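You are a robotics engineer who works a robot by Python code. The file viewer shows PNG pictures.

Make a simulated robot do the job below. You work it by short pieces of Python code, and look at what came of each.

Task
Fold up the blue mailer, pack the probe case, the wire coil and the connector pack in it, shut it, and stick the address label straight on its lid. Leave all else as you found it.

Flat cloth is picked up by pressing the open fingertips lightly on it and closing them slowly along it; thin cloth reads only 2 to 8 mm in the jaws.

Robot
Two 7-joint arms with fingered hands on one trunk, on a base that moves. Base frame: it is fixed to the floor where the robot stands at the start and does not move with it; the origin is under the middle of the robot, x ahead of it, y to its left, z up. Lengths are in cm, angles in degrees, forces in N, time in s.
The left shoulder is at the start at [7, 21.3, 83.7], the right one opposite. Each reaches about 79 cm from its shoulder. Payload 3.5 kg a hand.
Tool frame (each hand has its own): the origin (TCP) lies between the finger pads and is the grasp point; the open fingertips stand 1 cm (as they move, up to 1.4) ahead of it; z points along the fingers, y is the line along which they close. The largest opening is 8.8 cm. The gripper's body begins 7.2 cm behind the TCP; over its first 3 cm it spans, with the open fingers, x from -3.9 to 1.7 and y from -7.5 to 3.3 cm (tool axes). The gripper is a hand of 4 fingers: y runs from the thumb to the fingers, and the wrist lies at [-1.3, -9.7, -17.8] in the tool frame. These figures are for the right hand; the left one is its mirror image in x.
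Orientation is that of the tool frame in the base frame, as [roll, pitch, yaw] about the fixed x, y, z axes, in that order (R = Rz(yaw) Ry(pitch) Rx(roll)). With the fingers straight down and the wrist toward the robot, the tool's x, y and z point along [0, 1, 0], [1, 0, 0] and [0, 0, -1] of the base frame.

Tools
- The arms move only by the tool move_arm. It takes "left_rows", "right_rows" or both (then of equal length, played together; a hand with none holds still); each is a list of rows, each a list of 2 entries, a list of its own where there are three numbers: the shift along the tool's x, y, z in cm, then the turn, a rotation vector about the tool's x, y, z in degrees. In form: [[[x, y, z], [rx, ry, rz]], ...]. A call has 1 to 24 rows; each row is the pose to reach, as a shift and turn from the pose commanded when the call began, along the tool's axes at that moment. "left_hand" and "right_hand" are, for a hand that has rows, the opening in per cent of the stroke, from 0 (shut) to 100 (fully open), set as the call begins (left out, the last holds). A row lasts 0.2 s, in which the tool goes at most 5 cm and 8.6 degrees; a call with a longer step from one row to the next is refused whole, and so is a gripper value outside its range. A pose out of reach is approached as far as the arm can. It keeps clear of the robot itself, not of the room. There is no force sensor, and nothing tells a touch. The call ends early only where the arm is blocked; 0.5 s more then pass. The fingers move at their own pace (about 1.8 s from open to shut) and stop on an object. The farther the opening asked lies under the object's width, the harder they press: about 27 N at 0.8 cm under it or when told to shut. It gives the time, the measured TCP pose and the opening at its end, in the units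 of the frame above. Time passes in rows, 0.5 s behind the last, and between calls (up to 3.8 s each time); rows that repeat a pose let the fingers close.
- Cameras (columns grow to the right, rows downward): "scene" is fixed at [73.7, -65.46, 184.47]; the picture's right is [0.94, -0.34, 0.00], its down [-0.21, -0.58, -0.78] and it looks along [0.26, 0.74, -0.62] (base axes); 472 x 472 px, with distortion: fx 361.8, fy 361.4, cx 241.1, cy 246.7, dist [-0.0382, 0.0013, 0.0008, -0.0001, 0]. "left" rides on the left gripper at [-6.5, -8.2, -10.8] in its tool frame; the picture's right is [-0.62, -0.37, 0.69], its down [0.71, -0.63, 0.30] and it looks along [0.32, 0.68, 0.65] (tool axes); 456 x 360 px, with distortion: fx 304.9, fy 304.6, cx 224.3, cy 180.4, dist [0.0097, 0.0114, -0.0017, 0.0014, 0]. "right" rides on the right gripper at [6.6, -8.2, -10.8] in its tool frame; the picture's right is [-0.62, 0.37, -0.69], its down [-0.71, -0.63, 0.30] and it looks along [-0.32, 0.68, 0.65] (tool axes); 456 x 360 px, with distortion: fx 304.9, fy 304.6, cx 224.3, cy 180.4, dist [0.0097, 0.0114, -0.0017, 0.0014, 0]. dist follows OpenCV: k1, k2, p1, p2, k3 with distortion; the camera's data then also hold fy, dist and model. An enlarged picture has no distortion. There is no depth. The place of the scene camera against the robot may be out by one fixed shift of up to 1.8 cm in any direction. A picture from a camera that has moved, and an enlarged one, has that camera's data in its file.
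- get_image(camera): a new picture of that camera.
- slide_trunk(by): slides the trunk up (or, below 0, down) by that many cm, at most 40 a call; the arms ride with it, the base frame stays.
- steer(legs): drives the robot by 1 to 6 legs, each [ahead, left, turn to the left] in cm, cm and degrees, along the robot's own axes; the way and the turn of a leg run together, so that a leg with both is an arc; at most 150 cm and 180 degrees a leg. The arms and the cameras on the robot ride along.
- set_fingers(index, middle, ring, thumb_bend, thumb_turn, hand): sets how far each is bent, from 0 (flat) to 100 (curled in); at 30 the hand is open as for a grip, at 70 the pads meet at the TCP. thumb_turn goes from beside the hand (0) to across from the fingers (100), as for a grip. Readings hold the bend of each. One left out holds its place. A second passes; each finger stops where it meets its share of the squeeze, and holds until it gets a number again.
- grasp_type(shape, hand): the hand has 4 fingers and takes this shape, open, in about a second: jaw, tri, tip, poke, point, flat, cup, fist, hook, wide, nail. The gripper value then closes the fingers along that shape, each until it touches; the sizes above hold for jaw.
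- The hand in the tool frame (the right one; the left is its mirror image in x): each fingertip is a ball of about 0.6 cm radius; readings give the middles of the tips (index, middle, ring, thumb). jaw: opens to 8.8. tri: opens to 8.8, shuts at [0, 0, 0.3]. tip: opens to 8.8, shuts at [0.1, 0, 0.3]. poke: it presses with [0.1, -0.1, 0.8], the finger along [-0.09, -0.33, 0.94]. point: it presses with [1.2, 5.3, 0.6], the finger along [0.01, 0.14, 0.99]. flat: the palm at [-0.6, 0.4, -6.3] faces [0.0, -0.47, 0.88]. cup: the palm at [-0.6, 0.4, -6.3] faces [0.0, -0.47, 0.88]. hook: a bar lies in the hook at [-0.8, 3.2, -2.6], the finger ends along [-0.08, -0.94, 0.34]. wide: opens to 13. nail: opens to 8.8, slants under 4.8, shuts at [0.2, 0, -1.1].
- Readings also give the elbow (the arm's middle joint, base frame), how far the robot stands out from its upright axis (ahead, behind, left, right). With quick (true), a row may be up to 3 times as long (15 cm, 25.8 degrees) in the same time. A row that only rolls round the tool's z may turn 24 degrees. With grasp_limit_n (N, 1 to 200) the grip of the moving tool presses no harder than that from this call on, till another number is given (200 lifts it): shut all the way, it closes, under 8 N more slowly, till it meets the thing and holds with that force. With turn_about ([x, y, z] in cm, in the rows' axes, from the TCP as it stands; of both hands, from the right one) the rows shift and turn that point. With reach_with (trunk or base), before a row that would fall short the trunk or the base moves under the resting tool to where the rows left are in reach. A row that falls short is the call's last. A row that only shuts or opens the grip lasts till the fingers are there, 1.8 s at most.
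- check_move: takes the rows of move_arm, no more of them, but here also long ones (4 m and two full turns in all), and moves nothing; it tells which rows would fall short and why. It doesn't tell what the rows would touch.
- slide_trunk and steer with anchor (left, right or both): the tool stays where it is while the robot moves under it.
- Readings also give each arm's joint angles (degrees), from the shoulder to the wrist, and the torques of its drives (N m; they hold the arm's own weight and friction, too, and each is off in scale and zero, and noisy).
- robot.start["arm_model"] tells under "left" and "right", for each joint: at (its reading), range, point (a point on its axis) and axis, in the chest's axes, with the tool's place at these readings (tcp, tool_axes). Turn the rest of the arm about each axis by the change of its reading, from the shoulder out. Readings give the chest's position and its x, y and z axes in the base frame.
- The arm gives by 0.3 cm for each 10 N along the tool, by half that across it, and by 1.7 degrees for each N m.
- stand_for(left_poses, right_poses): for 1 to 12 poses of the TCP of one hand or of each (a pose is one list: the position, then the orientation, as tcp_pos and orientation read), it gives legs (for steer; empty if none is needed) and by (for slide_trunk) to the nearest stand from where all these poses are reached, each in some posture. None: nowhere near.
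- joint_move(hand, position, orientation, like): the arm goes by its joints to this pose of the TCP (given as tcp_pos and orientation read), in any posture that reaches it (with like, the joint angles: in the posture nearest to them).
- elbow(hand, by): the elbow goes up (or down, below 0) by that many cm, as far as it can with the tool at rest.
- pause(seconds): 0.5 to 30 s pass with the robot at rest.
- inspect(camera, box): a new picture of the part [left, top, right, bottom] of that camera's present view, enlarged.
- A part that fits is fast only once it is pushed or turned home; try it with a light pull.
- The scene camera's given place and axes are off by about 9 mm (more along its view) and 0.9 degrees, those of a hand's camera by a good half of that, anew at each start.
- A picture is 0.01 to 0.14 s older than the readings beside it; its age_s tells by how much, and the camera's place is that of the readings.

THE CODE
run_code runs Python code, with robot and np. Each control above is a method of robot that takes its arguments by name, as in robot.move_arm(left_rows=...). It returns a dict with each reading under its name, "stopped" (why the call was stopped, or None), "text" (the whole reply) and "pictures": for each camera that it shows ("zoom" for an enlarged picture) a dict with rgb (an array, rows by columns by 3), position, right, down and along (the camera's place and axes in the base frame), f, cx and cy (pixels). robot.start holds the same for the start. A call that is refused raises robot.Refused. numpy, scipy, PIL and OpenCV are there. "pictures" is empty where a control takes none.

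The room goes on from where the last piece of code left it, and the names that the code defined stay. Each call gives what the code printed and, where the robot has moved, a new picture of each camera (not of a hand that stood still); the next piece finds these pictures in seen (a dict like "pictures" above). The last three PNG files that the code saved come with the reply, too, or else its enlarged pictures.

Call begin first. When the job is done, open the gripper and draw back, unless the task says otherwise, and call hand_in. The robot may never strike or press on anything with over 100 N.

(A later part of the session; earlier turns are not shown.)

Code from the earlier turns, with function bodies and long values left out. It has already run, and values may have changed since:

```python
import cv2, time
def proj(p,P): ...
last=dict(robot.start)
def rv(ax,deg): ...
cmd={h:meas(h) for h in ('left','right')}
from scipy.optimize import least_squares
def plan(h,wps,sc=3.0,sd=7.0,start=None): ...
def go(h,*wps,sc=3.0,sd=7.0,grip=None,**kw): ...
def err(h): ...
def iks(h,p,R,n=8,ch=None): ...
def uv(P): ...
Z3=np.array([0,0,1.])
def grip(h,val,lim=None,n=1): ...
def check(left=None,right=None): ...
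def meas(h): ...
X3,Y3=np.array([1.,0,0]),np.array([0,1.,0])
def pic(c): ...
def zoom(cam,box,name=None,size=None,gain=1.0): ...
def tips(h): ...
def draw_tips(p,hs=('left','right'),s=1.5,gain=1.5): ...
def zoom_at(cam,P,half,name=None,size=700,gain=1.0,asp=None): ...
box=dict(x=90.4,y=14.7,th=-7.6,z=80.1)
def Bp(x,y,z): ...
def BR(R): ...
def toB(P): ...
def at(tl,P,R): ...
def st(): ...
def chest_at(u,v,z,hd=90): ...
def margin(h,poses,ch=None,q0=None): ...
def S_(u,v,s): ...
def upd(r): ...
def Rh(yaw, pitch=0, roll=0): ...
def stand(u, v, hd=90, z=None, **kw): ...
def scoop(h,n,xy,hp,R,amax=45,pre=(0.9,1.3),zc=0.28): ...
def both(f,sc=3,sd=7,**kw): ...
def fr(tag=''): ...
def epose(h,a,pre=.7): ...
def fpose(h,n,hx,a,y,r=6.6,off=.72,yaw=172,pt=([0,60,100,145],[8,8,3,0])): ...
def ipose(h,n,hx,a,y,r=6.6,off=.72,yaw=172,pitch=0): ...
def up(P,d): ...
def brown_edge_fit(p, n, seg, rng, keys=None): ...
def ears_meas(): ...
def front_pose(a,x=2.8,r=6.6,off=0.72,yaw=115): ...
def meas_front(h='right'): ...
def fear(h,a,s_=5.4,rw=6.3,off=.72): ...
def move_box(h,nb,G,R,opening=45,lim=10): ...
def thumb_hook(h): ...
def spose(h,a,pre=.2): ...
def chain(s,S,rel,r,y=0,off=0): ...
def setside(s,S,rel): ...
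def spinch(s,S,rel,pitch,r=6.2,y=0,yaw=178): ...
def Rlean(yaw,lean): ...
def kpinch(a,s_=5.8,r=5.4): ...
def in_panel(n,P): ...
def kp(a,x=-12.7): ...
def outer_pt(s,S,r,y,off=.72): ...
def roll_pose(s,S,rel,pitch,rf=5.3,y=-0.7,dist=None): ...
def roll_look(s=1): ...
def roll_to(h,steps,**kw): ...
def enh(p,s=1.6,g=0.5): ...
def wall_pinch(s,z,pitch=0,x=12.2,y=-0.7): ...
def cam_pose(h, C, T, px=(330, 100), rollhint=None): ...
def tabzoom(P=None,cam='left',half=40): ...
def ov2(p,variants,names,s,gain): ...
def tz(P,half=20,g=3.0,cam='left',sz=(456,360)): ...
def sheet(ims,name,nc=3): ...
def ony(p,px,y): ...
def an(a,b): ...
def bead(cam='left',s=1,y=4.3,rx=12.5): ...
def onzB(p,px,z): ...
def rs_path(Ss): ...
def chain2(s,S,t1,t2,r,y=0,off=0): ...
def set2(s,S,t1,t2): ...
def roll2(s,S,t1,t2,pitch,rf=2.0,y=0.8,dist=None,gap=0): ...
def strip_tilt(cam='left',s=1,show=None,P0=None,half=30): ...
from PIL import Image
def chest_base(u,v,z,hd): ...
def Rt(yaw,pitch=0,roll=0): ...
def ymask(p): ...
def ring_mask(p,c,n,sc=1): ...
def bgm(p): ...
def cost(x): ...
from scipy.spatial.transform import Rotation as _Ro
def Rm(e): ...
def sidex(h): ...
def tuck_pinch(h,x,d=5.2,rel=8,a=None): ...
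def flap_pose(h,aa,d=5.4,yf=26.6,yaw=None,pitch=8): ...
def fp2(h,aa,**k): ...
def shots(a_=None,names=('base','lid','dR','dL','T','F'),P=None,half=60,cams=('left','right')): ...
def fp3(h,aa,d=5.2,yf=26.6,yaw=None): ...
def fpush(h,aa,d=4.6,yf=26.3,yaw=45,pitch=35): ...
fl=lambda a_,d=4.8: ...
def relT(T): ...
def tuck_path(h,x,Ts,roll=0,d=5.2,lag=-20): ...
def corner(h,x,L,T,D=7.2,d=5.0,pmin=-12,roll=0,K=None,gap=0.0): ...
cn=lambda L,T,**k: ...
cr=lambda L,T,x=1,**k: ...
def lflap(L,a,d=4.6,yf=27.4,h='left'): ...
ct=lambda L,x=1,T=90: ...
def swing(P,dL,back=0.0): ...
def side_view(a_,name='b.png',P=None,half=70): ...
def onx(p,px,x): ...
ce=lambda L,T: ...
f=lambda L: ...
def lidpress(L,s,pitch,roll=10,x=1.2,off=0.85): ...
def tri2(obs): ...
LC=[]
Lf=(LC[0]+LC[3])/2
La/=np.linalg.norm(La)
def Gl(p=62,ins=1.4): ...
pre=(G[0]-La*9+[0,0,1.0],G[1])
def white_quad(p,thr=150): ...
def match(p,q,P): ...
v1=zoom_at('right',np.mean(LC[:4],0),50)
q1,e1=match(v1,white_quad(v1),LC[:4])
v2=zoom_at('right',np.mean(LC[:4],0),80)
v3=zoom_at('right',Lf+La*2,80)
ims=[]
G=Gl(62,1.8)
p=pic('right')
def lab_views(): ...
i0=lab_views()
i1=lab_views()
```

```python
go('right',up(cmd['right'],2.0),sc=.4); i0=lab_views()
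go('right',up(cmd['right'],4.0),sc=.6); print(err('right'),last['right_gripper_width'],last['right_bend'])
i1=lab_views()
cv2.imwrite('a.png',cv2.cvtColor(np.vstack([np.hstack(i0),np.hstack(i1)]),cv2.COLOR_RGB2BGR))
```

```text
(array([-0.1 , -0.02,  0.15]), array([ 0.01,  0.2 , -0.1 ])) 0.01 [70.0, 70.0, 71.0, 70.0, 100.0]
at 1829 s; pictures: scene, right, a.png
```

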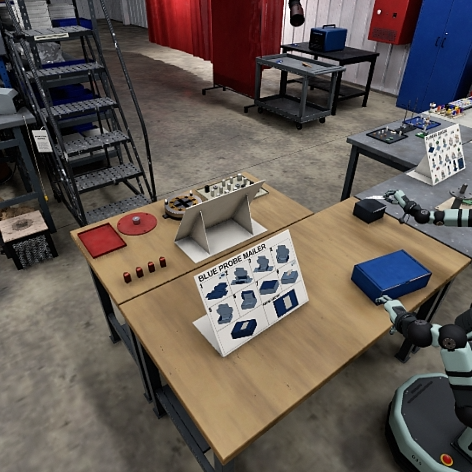

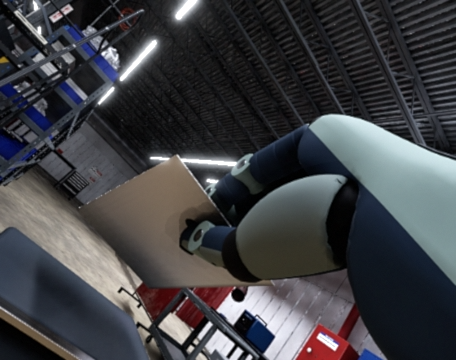

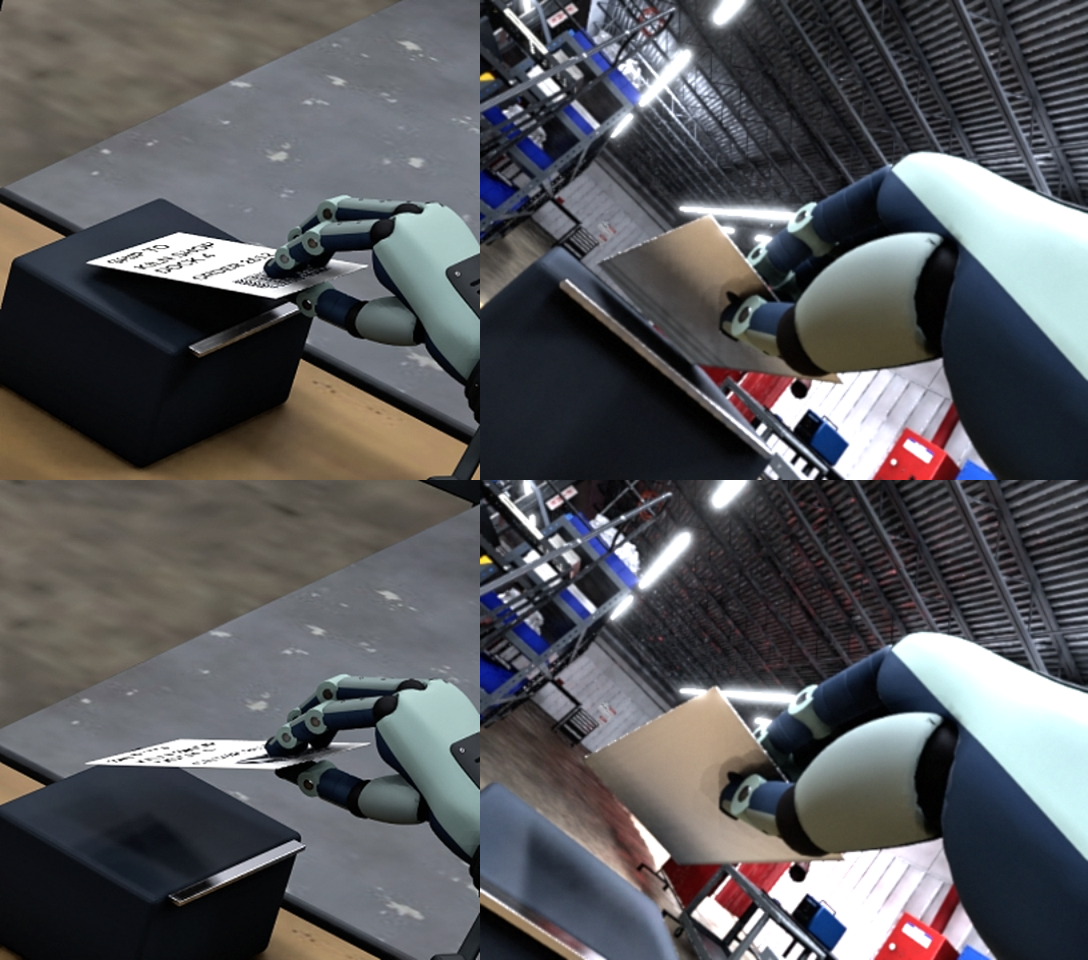

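```python
go('right',(cmd['right'][0]+[-3,-12,1],None),sc=1.5)
vz=zoom('right',[60,140,290,310],'a.png',912,1.6)
vs=zoom_at('scene',tips('right').mean(0)+[0,4,-2],20,'c.png',800,1.2)
st(); print(tips('right'))
```

```text
left err [ 0.3   0.05 -0.19] [0. 0. 0.] bend [30.0, 30.0, 30.0, 34.0, 97.0] q [111. 124. 128. 120.  79. -44. -97.]
right err [-0.02 -0.01  0.19] [-0.19  0.31 -0.1 ] bend [71.0, 71.0, 71.0, 70.0, 100.0] q [119.  48.  47. 113. -32.  61. -90.]
[[126.07  35.04  96.21]
 [127.61  34.87  96.19]
 [129.    34.58  96.1 ]
 [126.6   34.44  95.45]]
at 1834 s; pictures: scene, right, a.png, c.png
```

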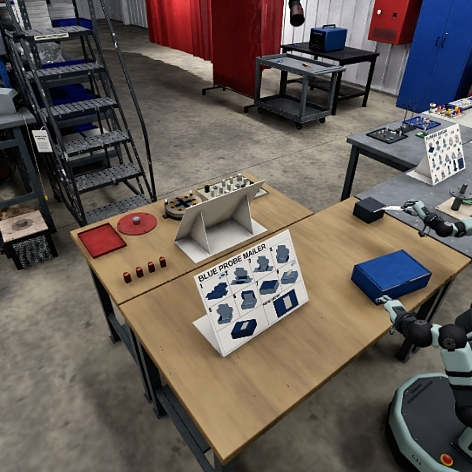

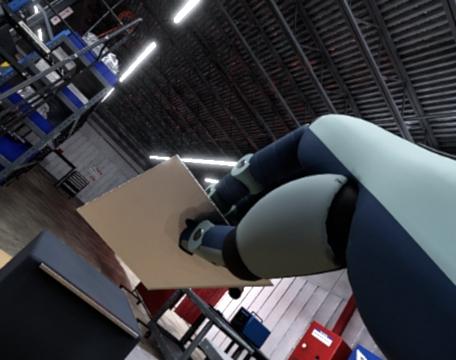

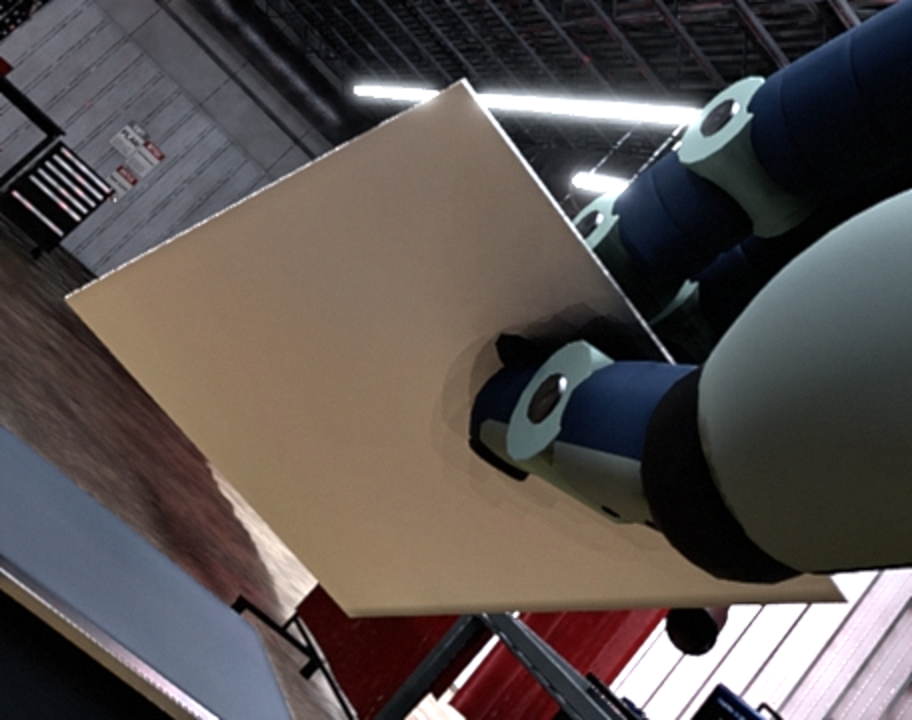

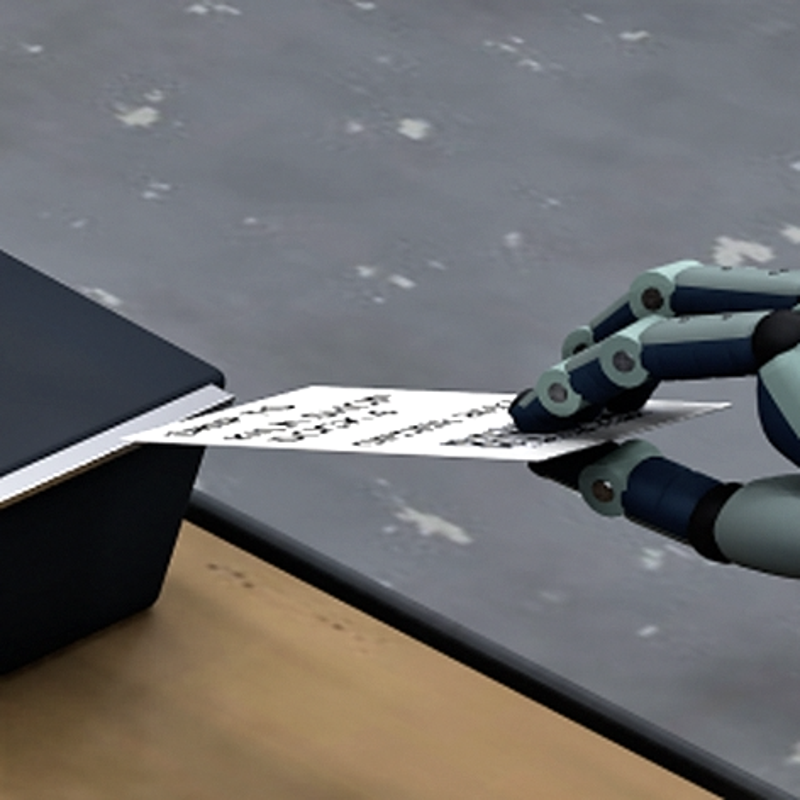

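```python
LQ=np.array([[-3.81,-5.7,0],[-3.81,5.7,0],[3.81,5.7,0],[3.81,-5.7,0]])  # NL, FL, FR, NR
def fit_label(obs,P0,R0):
    def f(x):
        R=_Ro.from_rotvec(x[3:]).as_matrix()@R0; r=[]
        for p,i,px,w in obs: r+=list(w*(proj(p,P0+x[:3]+R@LQ[i])[0]-px))
        return r
    s=least_squares(f,np.zeros(6)); print('res',np.round(s.fun,1))
    return P0+s.x[:3],_Ro.from_rotvec(s.x[3:]).as_matrix()@R0
o1=[(vz,i,S_(*px,2),1) for i,px in enumerate(((464,81),(66,297),(351,616),(847,601)))]
o2=[(vs,i,S_(*px,800/472),.3) for i,px in enumerate(((532,461),(123,440),(309,387),(731,404)))]
Pm,Rme=meas('right')
for o in (o1,o2,o1+o2):
    Pl,Rl=fit_label(o,Pm+[0,4,-2],rv(X3,-27)); print(Pl,_Ro.from_matrix(Rl).as_euler('ZXY',degrees=True),'tool',Rme.T@(Pl-Pm))
Pl,Rl=fit_label(o1,Pm+[0,4,-2],rv(X3,-27)); LBT=(Rme.T@(Pl-Pm),Rme.T@Rl); print(LBT)
print((tips('right')-Pl)@Rl)
```

```text
res [-0.  -0.1  0.1  0.1 -0.1 -0.1  0.   0. ]
[126.49  38.17  94.13] [ -0.99 -25.38   7.55] tool [0.22 0.22 4.05]
res [ 0.5 -0.  -0.5  0.   0.5 -0.  -0.5  0. ]
[128.33  38.91  93.01] [ -0.71 -25.05   7.29] tool [-1.59 -0.37  5.3 ]
res [-0.2 -0.2 -0.2  0.1  0.1 -0.1  0.7  0.5 -0.5 -0.5 -2.  -0.2 -0.3 -0.1 -0.7 -0.2]
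[126.48  38.12  94.12] [ -1.   -25.31   7.48] tool [0.23 0.19 4.02]
res [-0.  -0.1  0.1  0.1 -0.1 -0.1  0.   0. ]
(array([0.22, 0.22, 4.05]), array([[-0.99,  0.02, -0.12],
       [-0.12,  0.05,  0.99],
       [ 0.03,  1.  , -0.05]]))
[[-0.44 -3.73  0.49]
 [ 1.1  -3.85  0.61]
 [ 2.51 -4.05  0.59]
 [ 0.22 -3.93 -0.37]]
at 1834 s; pictures: none, as the robot has not moved
```

```python
ZL=7.99
def label_frame(beta,dx=0,dy=0,dz=0,yaw=0):
    R=BR(rv(Z3,yaw)@rv(X3,-beta)); far=Bp(1.9+dx,5.7+dy,ZL+dz); return far-R@[0,5.7,0],R
def hand_for(beta,beta_h=None,**k):
    # hand keeps the attitude it would have at beta_h; the pinch point goes where the label at beta puts it
    Pl,Rl=label_frame(beta,**k); _,Rh_=label_frame(beta if beta_h is None else beta_h,**k); Rt_=Rh_@LBT[1].T
    pl=LBT[1].T@(np.array([0,0,.27])-LBT[0]); return at([0,0,.27],Pl+Rl@pl,Rt_)
HP=[hand_for(27,dz=3),hand_for(27),hand_for(12,27)]
for h_ in HP: print(toB(h_[0]))
LPp=lambda z,yaw=15,pitch=8: at([-.5,.6,.3],Bp(2.4,4.7,z),Rh(yaw,pitch))
for cu,cv_,cz,hd in ((80,-42,98,90),(76,-44,98,80),(76,-44,98,70),(72,-44,96,70),(80,-46,96,78),(70,-40,98,60),(76,-48,100,70)):
    ch=chest_at(cu,cv_,cz,hd); s_=iks('right',*HP[2],n=8,ch=ch); l_=iks('left',*LPp(8.8),n=6,ch=ch)
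    print(cu,cv_,cz,hd,[(np.round(q).astype(int).tolist(),round(m),np.round(e).tolist()) for q,m,e in s_[:1]],[(np.round(q).astype(int).tolist(),round(m)) for q,m,e in l_[:1]])
```

```text
[ 2.04 -3.   15.42]
[ 2.04 -3.   12.42]
[ 2.04 -3.82 10.08]
80 -42 98 90 [([109, 41, 60, 134, 24, 102, -51], 10, [119.0, -12.0, 104.0])] []
76 -44 98 80 [([117, 27, 52, 122, 33, 89, -30], 22, [114.0, -18.0, 109.0])] []
76 -44 98 70 [([118, 12, 40, 113, -24, 82, -71], 31, [112.0, -21.0, 110.0])] [([109, 2, 41, 31, 0, -59, -62], 25)]
72 -44 96 70 [([108, 25, 46, 112, -54, 72, -110], 30, [113.0, -23.0, 103.0])] []
80 -46 96 78 [([113, 23, 57, 115, 7, 86, -59], 29, [117.0, -20.0, 105.0])] []
70 -40 98 60 [([119, 7, 31, 112, -49, 74, -84], 30, [107.0, -23.0, 110.0])] [([116, 17, 55, 56, 25, -40, -76], 40)]
76 -48 100 70 [([108, 12, 43, 101, -35, 75, -85], 35, [112.0, -23.0, 107.0])] []
at 1834 s; pictures: none, as the robot has not moved
```

```python
go('right',(cmd['right'][0]+[0,-3,8],None),sc=2)
stand(70,-40,60,None)
print(cmd['left'][0],cmd['right'][0],last['right_gripper_width'],last['right_bend'])
vz2=zoom('right',[60,140,290,310],'a.png',912,1.6)
wr=[(Bp(14,-6,19),HP[0][1]),HP[0]]
print(check(right=plan('right',wr+HP[1:])))
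```

```text
chest [ 68.5  -40.34  97.26] hd 60.2
[45.29  3.54 96.87] [116.83   3.42 103.58] 0.01 [71.0, 71.0, 71.0, 70.0, 100.0]
every row is in reach
right fingertips at the last pose, as now bent (base frame): [[170.5, 15.0, 90.4], [171.9, 15.2, 90.5], [173.3, 14.9, 90.7], [171.0, 14.5, 89.7]]
at 1842 s; pictures: scene, right, left, a.png
```

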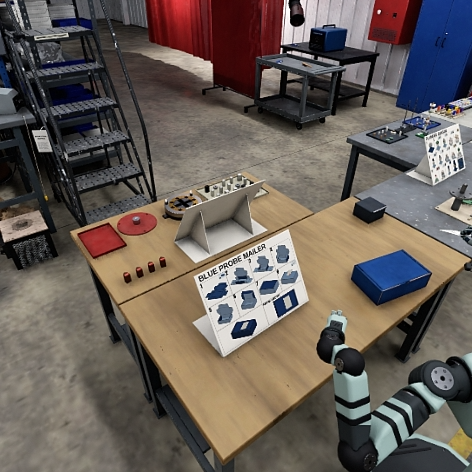

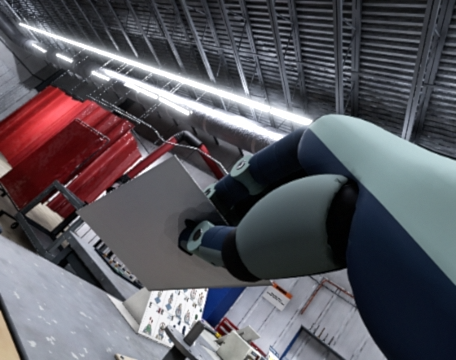

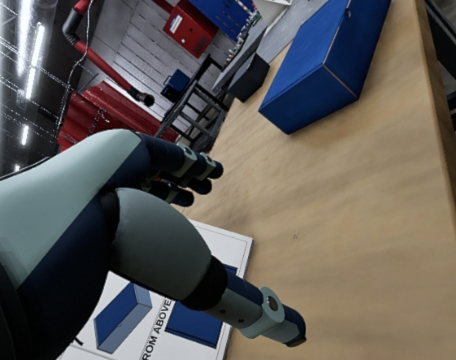

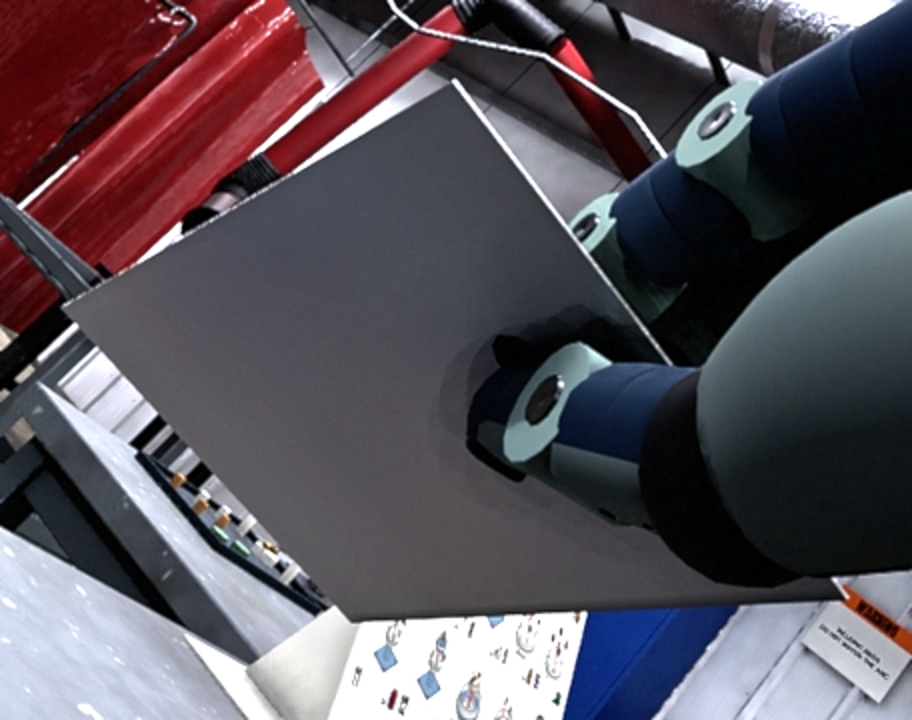

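```python
CPo=cam_pose('left',Bp(-22,-2,28),Bp(2,0,8),px=(325,115),rollhint=Rh(5,12))
print(toB(CPo[0]),np.round(BR(np.eye(3)).T@CPo[1],2),[round(m[0]) for m in margin('left',[CPo,LPp(8.8)],q0=last['left_joint angles'])], CPo[0]+CPo[1]@[1.3,-9.7,-17.8])
go('left',(np.array([66,10,100.]),Rt(15,15)),CPo,grip=8)
go('right',*wr,sc=2.2)
st()
vl=zoom('left',[215,0,456,190],'b.png',912,1.3)
vz=zoom('right',[60,140,290,310],'a.png',912,1.6)
vs=zoom_at('scene',Bp(0,0,8),40,'c.png',800,1.3)
```

```text
[-12.79   5.63  18.68] [[-0.11  0.98  0.17]
 [ 0.99  0.1   0.04]
 [ 0.02  0.17 -0.99]] [41, 35] [ 71.25  26.19 114.69]
left err [ 0.01 -0.06 -0.34] [-0.9   0.93 -0.76] bend [67.0, 67.0, 67.0, 68.0, 100.0] q [ 126.   20.   51.   37.   43.  -72. -104.]
right err [ 0.15 -0.26 -0.05] [-0.28 -0.18 -0.25] bend [71.0, 71.0, 70.0, 70.0, 100.0] q [115.  27.  58. 115. -22.  65. -87.]
at 1852 s; pictures: scene, right, left, b.png, a.png, c.png
```

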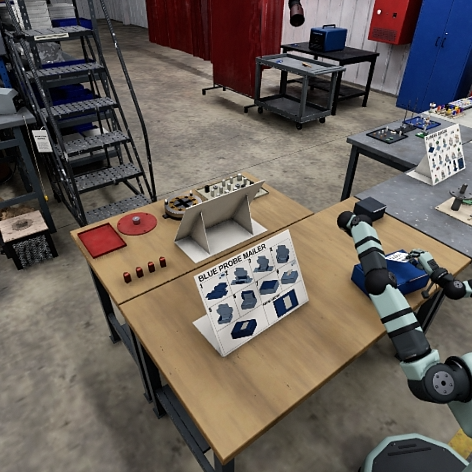

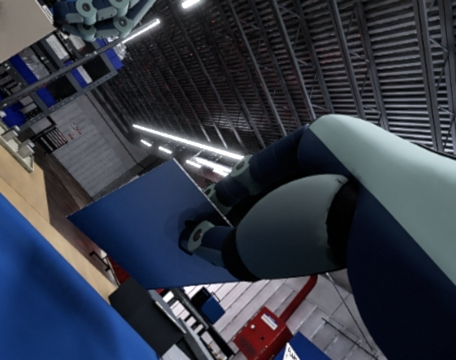

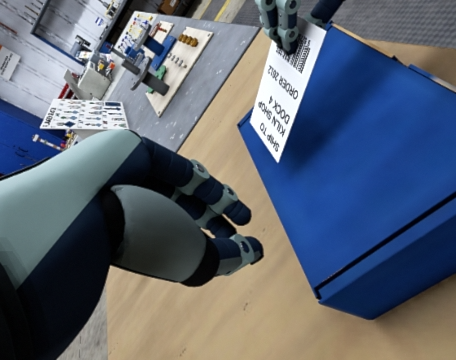

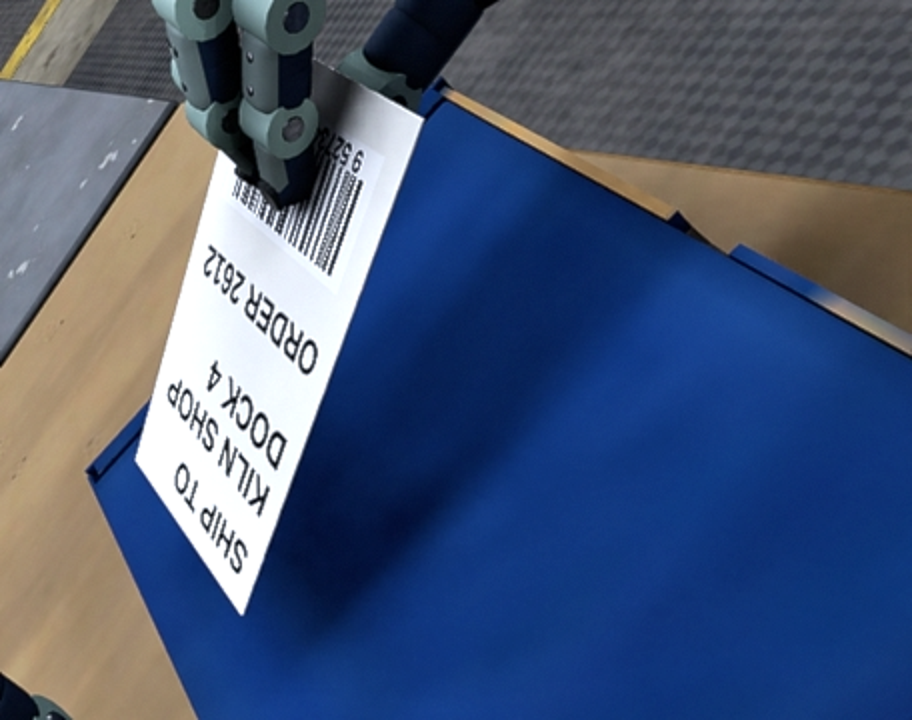

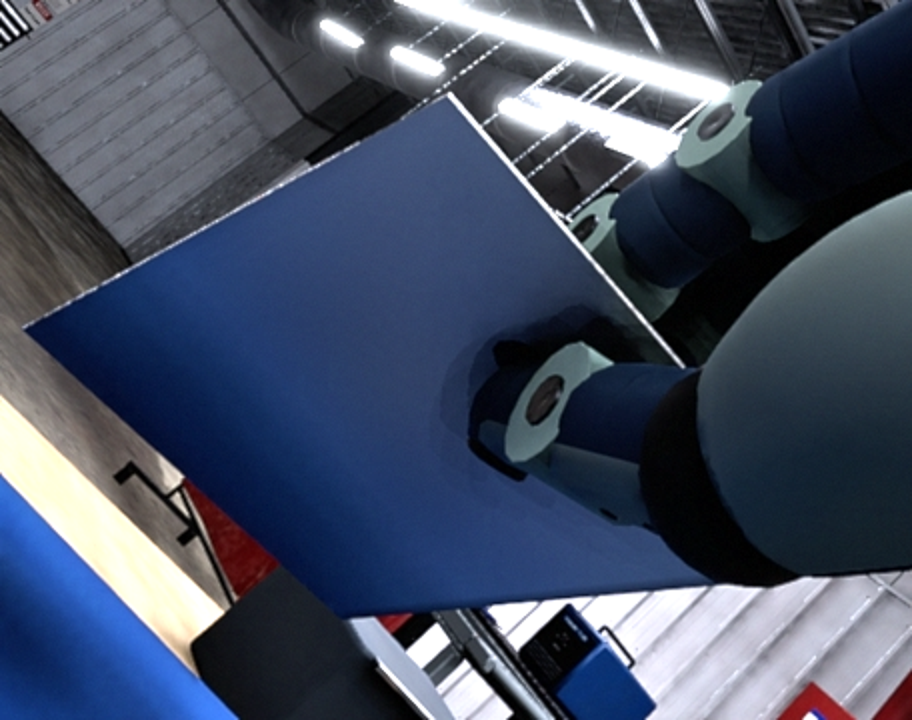

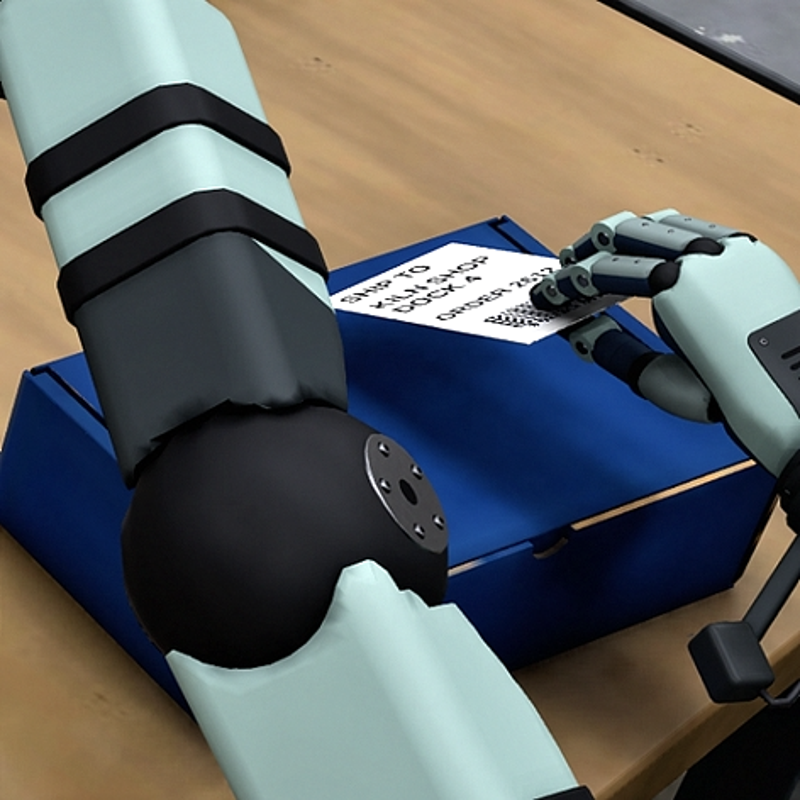

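```python
vb=zoom('left',[300,170,456,330],'a.png',780,1.8)
o1=[(vz,i,S_(*px,2),1) for i,px in enumerate(((450,94),(24,328),(341,616)))]
o2=[(vl,i,S_(*px,2),1) for i,px in enumerate(((423,119),(243,614),(135,460)))]
Pm,Rme=meas('right'); P0=Pm+Rme@LBT[0]; R0=Rme@LBT[1]
for o in (o1,o2,o1+o2):
    Pl,Rl=fit_label(o,P0,R0); print(toB(Pl),_Ro.from_matrix(BR(np.eye(3)).T@Rl).as_euler('ZXY',degrees=True))
for n,px in (('BR',(87,470)),('FR',(443,78)),('hinge',(197,719)),('front lid edge',(440,95)),('front lid edge',(911,356)),('notchR',(672,224)),('notchL',(731,255))): print(n,onzB(vl,S_(*px,2),8.0))
```

```text
res [-0.  0. -0. -0. -0. -0.]
[ 2.4   0.47 13.69] [ -0.14 -30.57  -5.57]
res [ 0. -0. -0.  0. -0. -0.]
[ 2.36  0.   13.36] [  0.43 -30.1   -5.67]
res [-1.8  0.4 -4.  -1.1 -0.4  1.7 -2.  -3.5 -3.9 -1.7 -2.8 -2.3]
[ 2.3  -0.01 13.61] [  0.16 -29.69  -5.54]
BR [12.69  8.15  8.  ]
FR [12.78 -8.18  8.  ]
hinge [-0.79  8.12  8.  ]
front lid edge [12.23 -7.75  8.  ]
front lid edge [-6.42 -7.97  8.  ]
notchR [ 0.69 -7.88  8.  ]
notchL [-1.35 -7.93  8.  ]
at 1852 s; pictures: a.png
```

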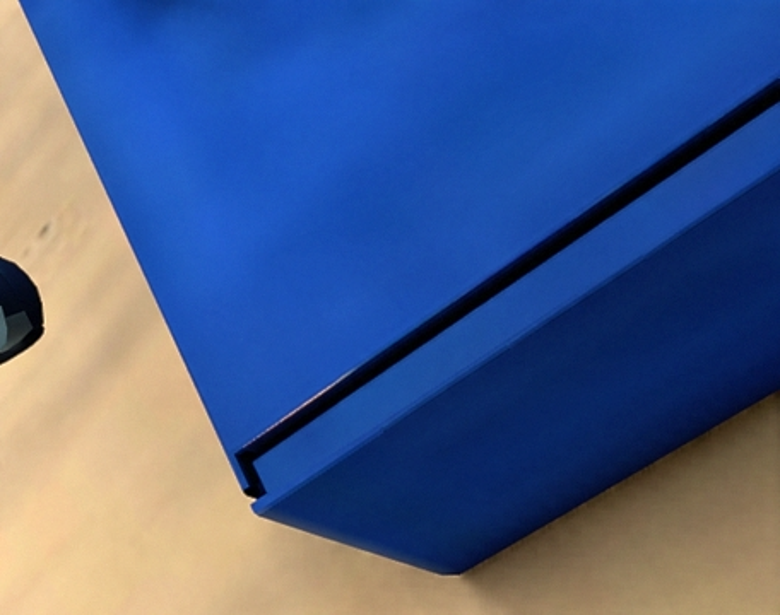

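```python
s=780/vb['rgb'].shape[1]
E={n:onzB(vb,S_(*px,s),8.0) for n,px in (('hingeL',(244,490)),('hingeM',(20,0)),('wallL_back',(258,513)),('wallL_front',(779,170)),('lidL_back',(243,448)),('lidL_front',(779,79)))}
for k_,v_ in E.items(): print(k_,v_)
hr=onzB(vl,S_(94,485,2),8.0); print('hingeR',hr)
an=lambda a,b: np.degrees(np.arctan2(*(b-a)[[1,0]]))
print('hinge',an(E['hingeL'],hr),'left',an(E['wallL_front'],E['wallL_back'])-90,an(E['lidL_front'],E['lidL_back'])-90,'front',an(onzB(vl,S_(911,356,2),8.0),onzB(vl,S_(440,95,2),8.0)),'right',an(onzB(vl,S_(443,78,2),8.0),onzB(vl,S_(87,470,2),8.0))-90)
```

```text
hingeL [-12.89   7.92   8.  ]
hingeM [2.55 8.08 8.  ]
wallL_back [-13.4    7.85   8.  ]
wallL_front [-13.28  -2.6    8.  ]
lidL_back [-12.2    7.57   8.  ]
lidL_front [-12.09  -3.55   8.  ]
hingeR [11.62  8.13  8.  ]
hinge 0.49320669350674656 left 0.6403219385139636 0.5486830268110054 front 0.6814048711703657 right 0.3412803877331214
at 1852 s; pictures: none, as the robot has not moved
```

```python
Pl,Rl=fit_label(o1+[(p_,i,px,3) for p_,i,px,w in o2],P0,R0); print(toB(Pl),_Ro.from_matrix(BR(np.eye(3)).T@Rl).as_euler('ZXY',degrees=True))
Pc,Rcm=cmd['right']; LBT=(Rcm.T@(Pl-Pc),Rcm.T@Rl)
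sh=BR(np.eye(3))@[-0.28,0.0,0]; box['x']+=sh[0]; box['y']+=sh[1]; box['th']+=0.5
print(toB(hand_for(29,dz=.6)[0]),toB(cmd['right'][0]))
go('right',hand_for(29,dz=2.0),hand_for(29,dz=0.6),sc=.6,sd=2)
def lab_meas(show=True):
    v=zoom('left',[215,0,456,190]); Pc,Rc_=cmd['right']; P0=Pc+Rc_@LBT[0]; R0=Rc_@LBT[1]
    if show:
        im=cv2.resize(np.clip(v['rgb']*1.2,0,255).astype(np.uint8),None,fx=2,fy=2,interpolation=cv2.INTER_CUBIC)
        for x in proj(v,P0+LQ@R0.T): cv2.circle(im,(int(x[0]*2+1),int(x[1]*2+1)),6,(255,0,0),1)
        cv2.polylines(im,[np.round(proj(v,np.array([Bp(1.9+a,b,8.0) for a,b,_ in LQ]))*2+1).astype(np.int32)],True,(255,255,0),1,cv2.LINE_AA)
        Image.fromarray(im).save('b.png')
    return v,P0,R0
vl,P0,R0=lab_meas(); vz=zoom('right',[60,140,290,310],'a.png',912,1.6); st()
```

```text
res [-6.2  0.5 -9.1  0.5 -4.2  3.2 -1.8 -4.8 -4.2 -0.3 -3.  -2.4]
[ 2.24 -0.01 13.51] [  0.21 -30.07  -5.63]
[ 1.7  -2.3  13.23] [ 2.29 -3.02 15.42]
left err [-0.01 -0.05 -0.34] [-0.9   0.93 -0.76] bend [67.0, 67.0, 67.0, 68.0, 100.0] q [ 126.   20.   51.   37.   43.  -72. -104.]
right err [ 0.04 -0.12 -0.06] [-0.34  0.06 -0.17] bend [71.0, 71.0, 70.0, 70.0, 100.0] q [114.  20.  51. 111. -34.  71. -86.]
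at 1853 s; pictures: scene, right, b.png, a.png
```

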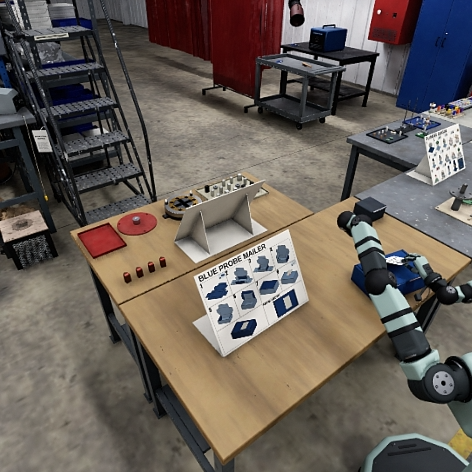

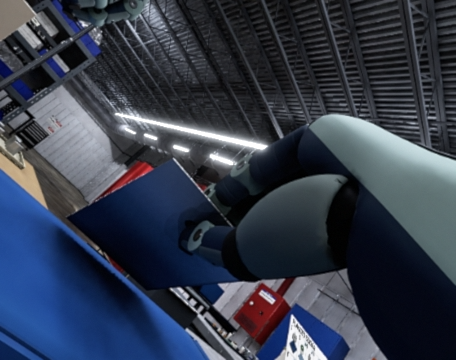

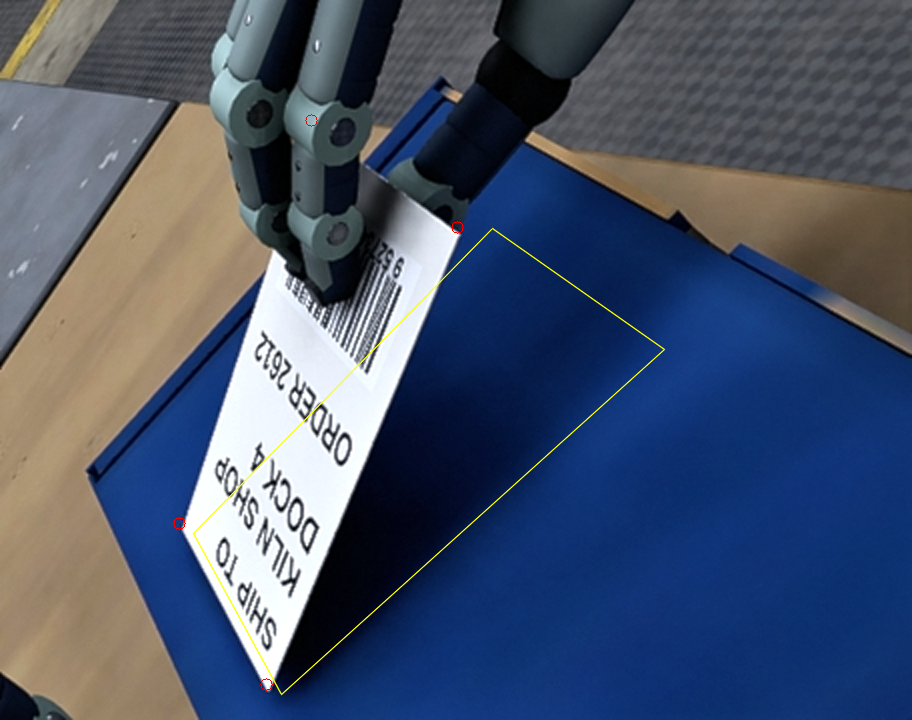

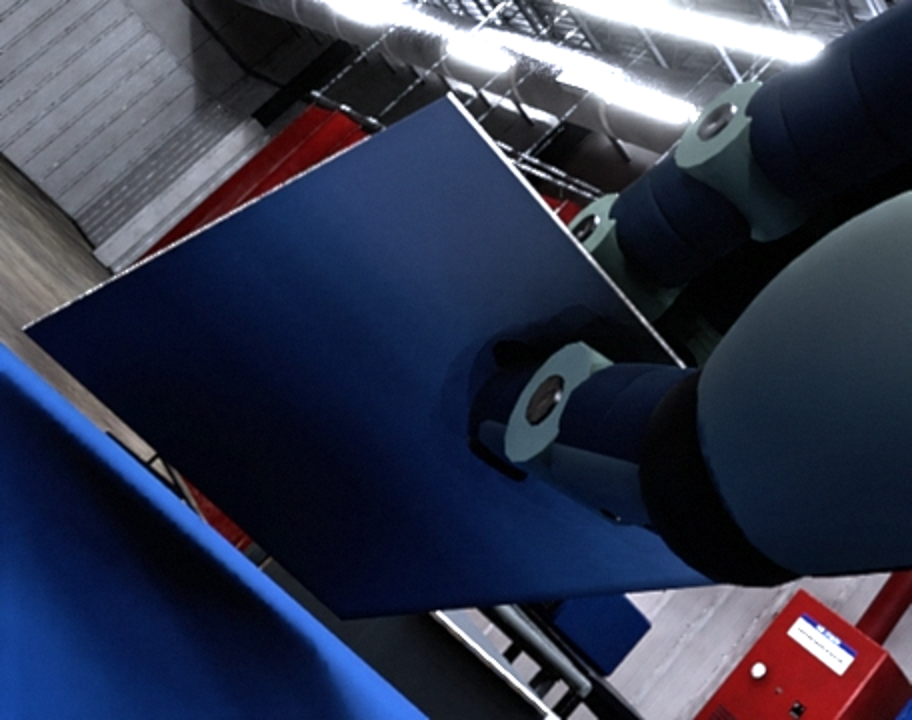

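```python
go('right',hand_for(29,dz=0.0),sc=.2)
go('right',*[hand_for(b_,29) for b_ in (27,25,23,21,19)],sc=.25)
st()
vl,P0,R0=lab_meas()
print(white_quad(vl,140))
```

```text
left err [-0.   -0.06 -0.34] [-0.9   0.93 -0.76] bend [67.0, 67.0, 67.0, 68.0, 100.0] q [ 126.   20.   51.   37.   43.  -72. -104.]
right err [ 0.16 -0.11 -0.09] [-0.66  0.03 -0.08] bend [71.0, 70.0, 70.0, 70.0, 100.0] q [116.  15.  42. 111. -43.  73. -86.]
[[275. 139.]
 [140. 349.]
 [ 97. 268.]
 [166. 138.]]
at 1857 s; pictures: scene, right, b.png
```

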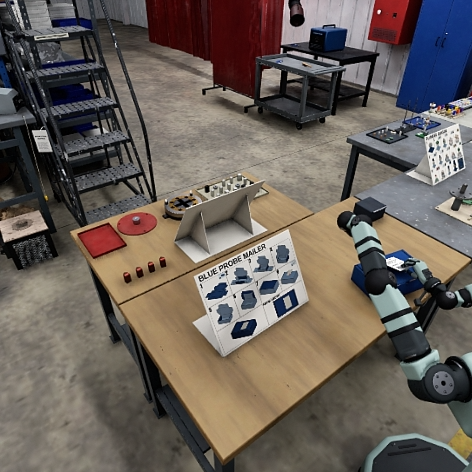

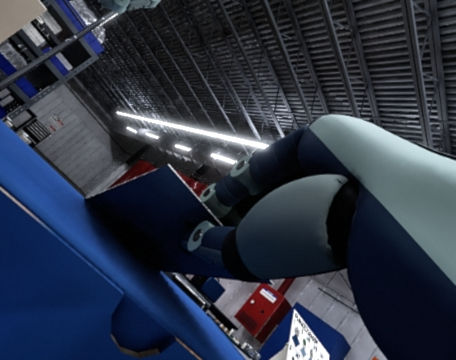

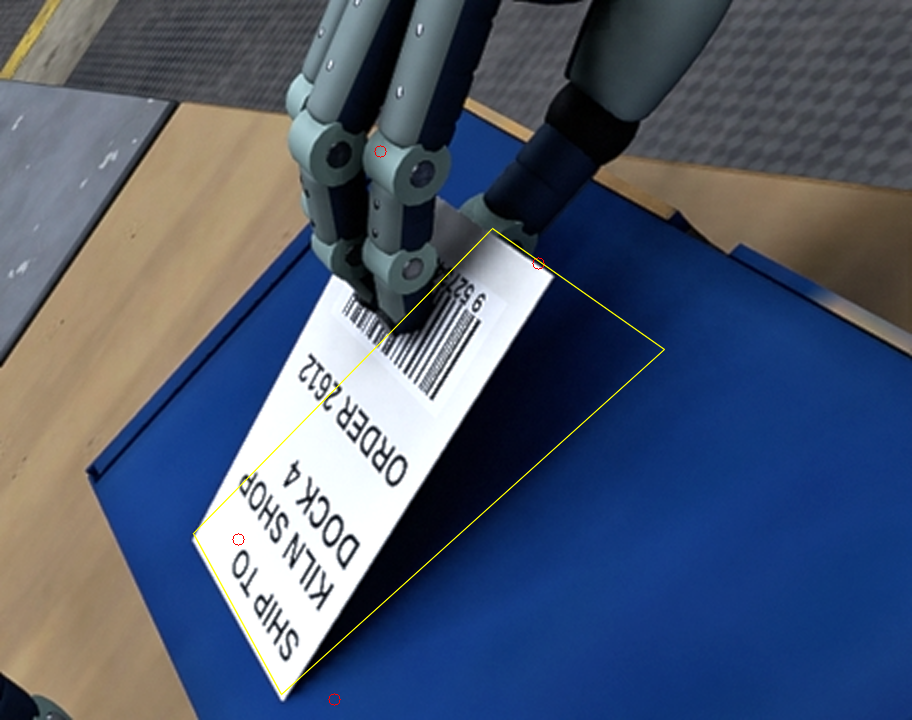

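```python
go('right',*[hand_for(b_,29) for b_ in (17,15,13)],sc=.25)
st(); print(toB(tips('right')))
vl,P0,R0=lab_meas()
q=white_quad(vl,140); print(q)
FLp=onzB(vl,q[np.argmax(q[:,1])],8.0); FRp=onzB(vl,q[np.argmin(q[:,0])],8.0); print(FLp,FRp,an(FLp,FRp))
zoom_at('right',toB(tips('right')[3])*0+tips('right')[3]+[0,0,-.5],80,'a.png',800,2.2)
```

```text
left err [-0.01 -0.05 -0.34] [-0.9   0.93 -0.76] bend [67.0, 67.0, 67.0, 68.0, 100.0] q [ 126.   20.   51.   37.   43.  -72. -104.]
right err [ 0.25 -0.22  0.07] [-0.58 -0.09 -0.27] bend [71.0, 70.0, 70.0, 70.0, 100.0] q [117.  13.  38. 111. -48.  74. -87.]
[[ 1.47 -2.91 10.62]
 [ 2.93 -2.95 10.71]
 [ 4.24 -3.16 10.9 ]
 [ 1.83 -3.43  9.94]]
[[292. 146.]
 [141. 348.]
 [ 98. 266.]
 [178. 140.]]
[-2.03  5.68  8.  ] [5.56 5.58 8.  ] -0.8033254958262332
at 1858 s; pictures: scene, right, b.png, a.png
```

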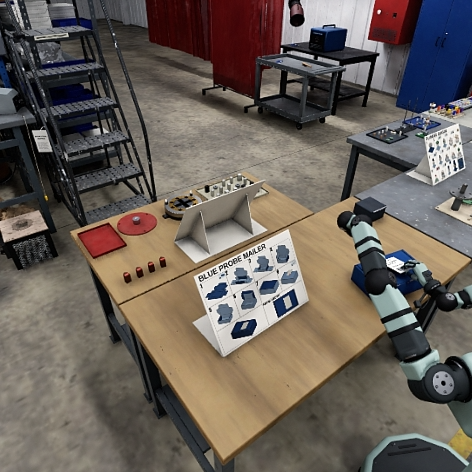

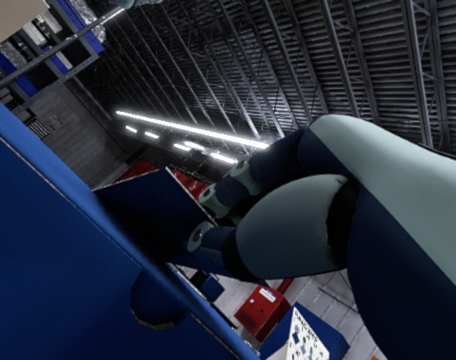

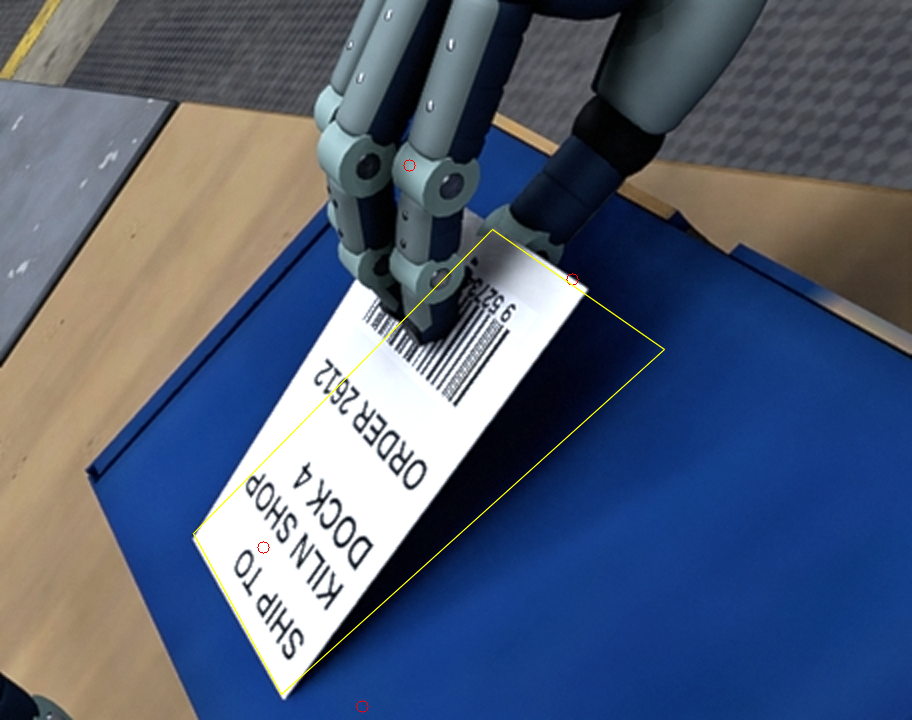

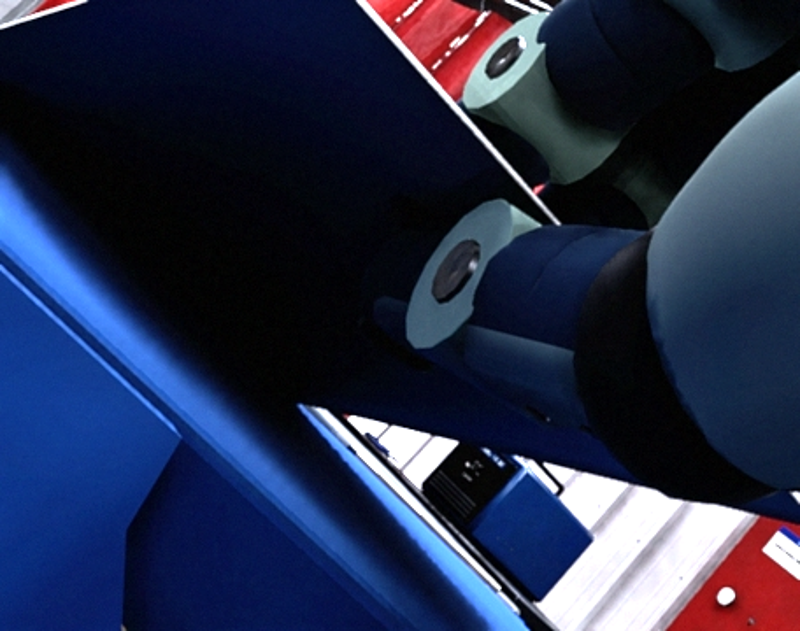

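```python
Pl0,Rl0=label_frame(13)
Pl,Rl=fit_label([(vl,0,S_(587,291,2),1),(vl,1,S_(284,699,2),1),(vl,2,S_(193,538,2),1)],Pl0,Rl0); print(toB(Pl),_Ro.from_matrix(BR(np.eye(3)).T@Rl).as_euler('ZXY',degrees=True),toB(Pl+LQ@Rl.T))
LPp=lambda z,yaw=15,pitch=6: at([-.5,.75,.3],Bp(2.6,4.3,z),Rh(yaw,pitch))
print(check(left=plan('left',[LPp(13),LPp(8.8)]))[:200])
go('left',(LPp(14)[0]+BR(np.eye(3))@[-4,0.5,0],LPp(14)[1]),LPp(10.2),sc=1.5)
st(); print(toB(tips('left')),toB(tips('right')))
p=pic('left'); Image.fromarray(draw_tips(p,('left',),2,1.2)).save('b.png')
```

```text
res [-0.  0.  0. -0. -0. -0.]
[1.92 0.26 9.27] [  0.34 -14.44  -0.42] [[-1.86 -5.29 10.66]
 [-1.93  5.75  7.82]
 [ 5.69  5.81  7.87]
 [ 5.76 -5.23 10.72]]
every row is in reach
left fingertips at the last pose, as now bent (base frame): [[170.6, 23.0, 88.7], [170.1, 24.3, 88.6], [169.6, 25.6, 89.0], [168.6, 22.8, 88.5]]
left err [-0.2   0.29  0.  ] [-0.62  0.47 -0.11] bend [67.0, 67.0, 67.0, 68.0, 100.0] q [116.  10.  61.  42.  40. -46. -86.]
right err [ 0.26 -0.18  0.03] [-0.58 -0.09 -0.37] bend [71.0, 70.0, 71.0, 70.0, 100.0] q [117.  13.  38. 111. -48.  74. -87.]
[[ 2.62  4.67 10.26]
 [ 2.07  5.95 10.15]
 [ 1.76  7.31 10.46]
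 [ 0.57  4.55 10.  ]] [[ 1.48 -2.86 10.58]
 [ 2.91 -2.81 10.79]
 [ 4.31 -3.29 10.9 ]
 [ 1.84 -3.39  9.9 ]]
at 1861 s; pictures: scene, left, b.png
```

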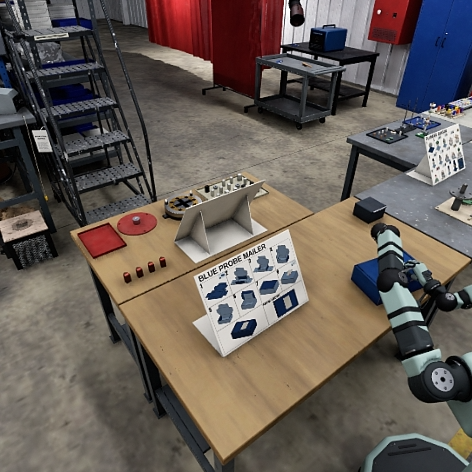

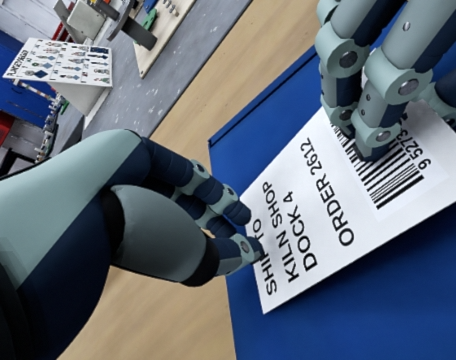

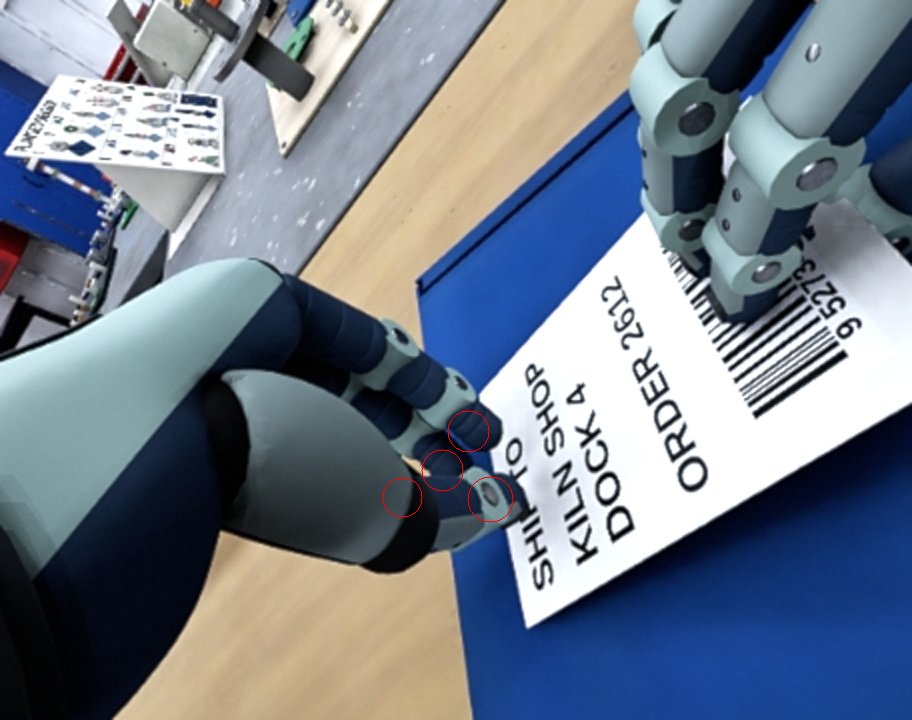

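```python
LPp=lambda z,yaw=15,pitch=0: at([-.5,.75,.3],Bp(3.1,4.2,z),Rh(yaw,pitch))
go('left',LPp(9.4),sc=.5); e0=err('left')[0][2]; print(e0,toB(tips('left')))
for z in (9.1,8.9,8.75,8.6):
    go('left',LPp(z),sc=.2); e=err('left')[0][2]; print(z,e,toB(tips('left'))[:,2],last['left_bend'])
    if e-e0>0.2: break
zl=z
upd(robot.set_fingers(hand='right',index=48,middle=48,ring=48))
print(last['right_bend'],toB(tips('right')))
p=pic('left'); Image.fromarray(draw_tips(p,('left',),2,1.2)).save('b.png')
```

```text
-0.11999999999999034 [[3.18 4.06 9.31]
 [2.7  5.44 9.21]
 [2.44 6.81 9.51]
 [1.21 4.17 9.27]]
9.1 0.10000000000000853 [9.23 9.13 9.43 9.27] [68.0, 67.0, 67.0, 66.0, 100.0]
[67.0, 65.0, 65.0, 70.0, 100.0] [[ 1.57 -2.57 11.29]
 [ 2.78 -2.37 11.24]
 [ 4.12 -2.66 11.55]
 [ 1.97 -3.34  9.67]]
at 1864 s; pictures: scene, right, left, b.png
```

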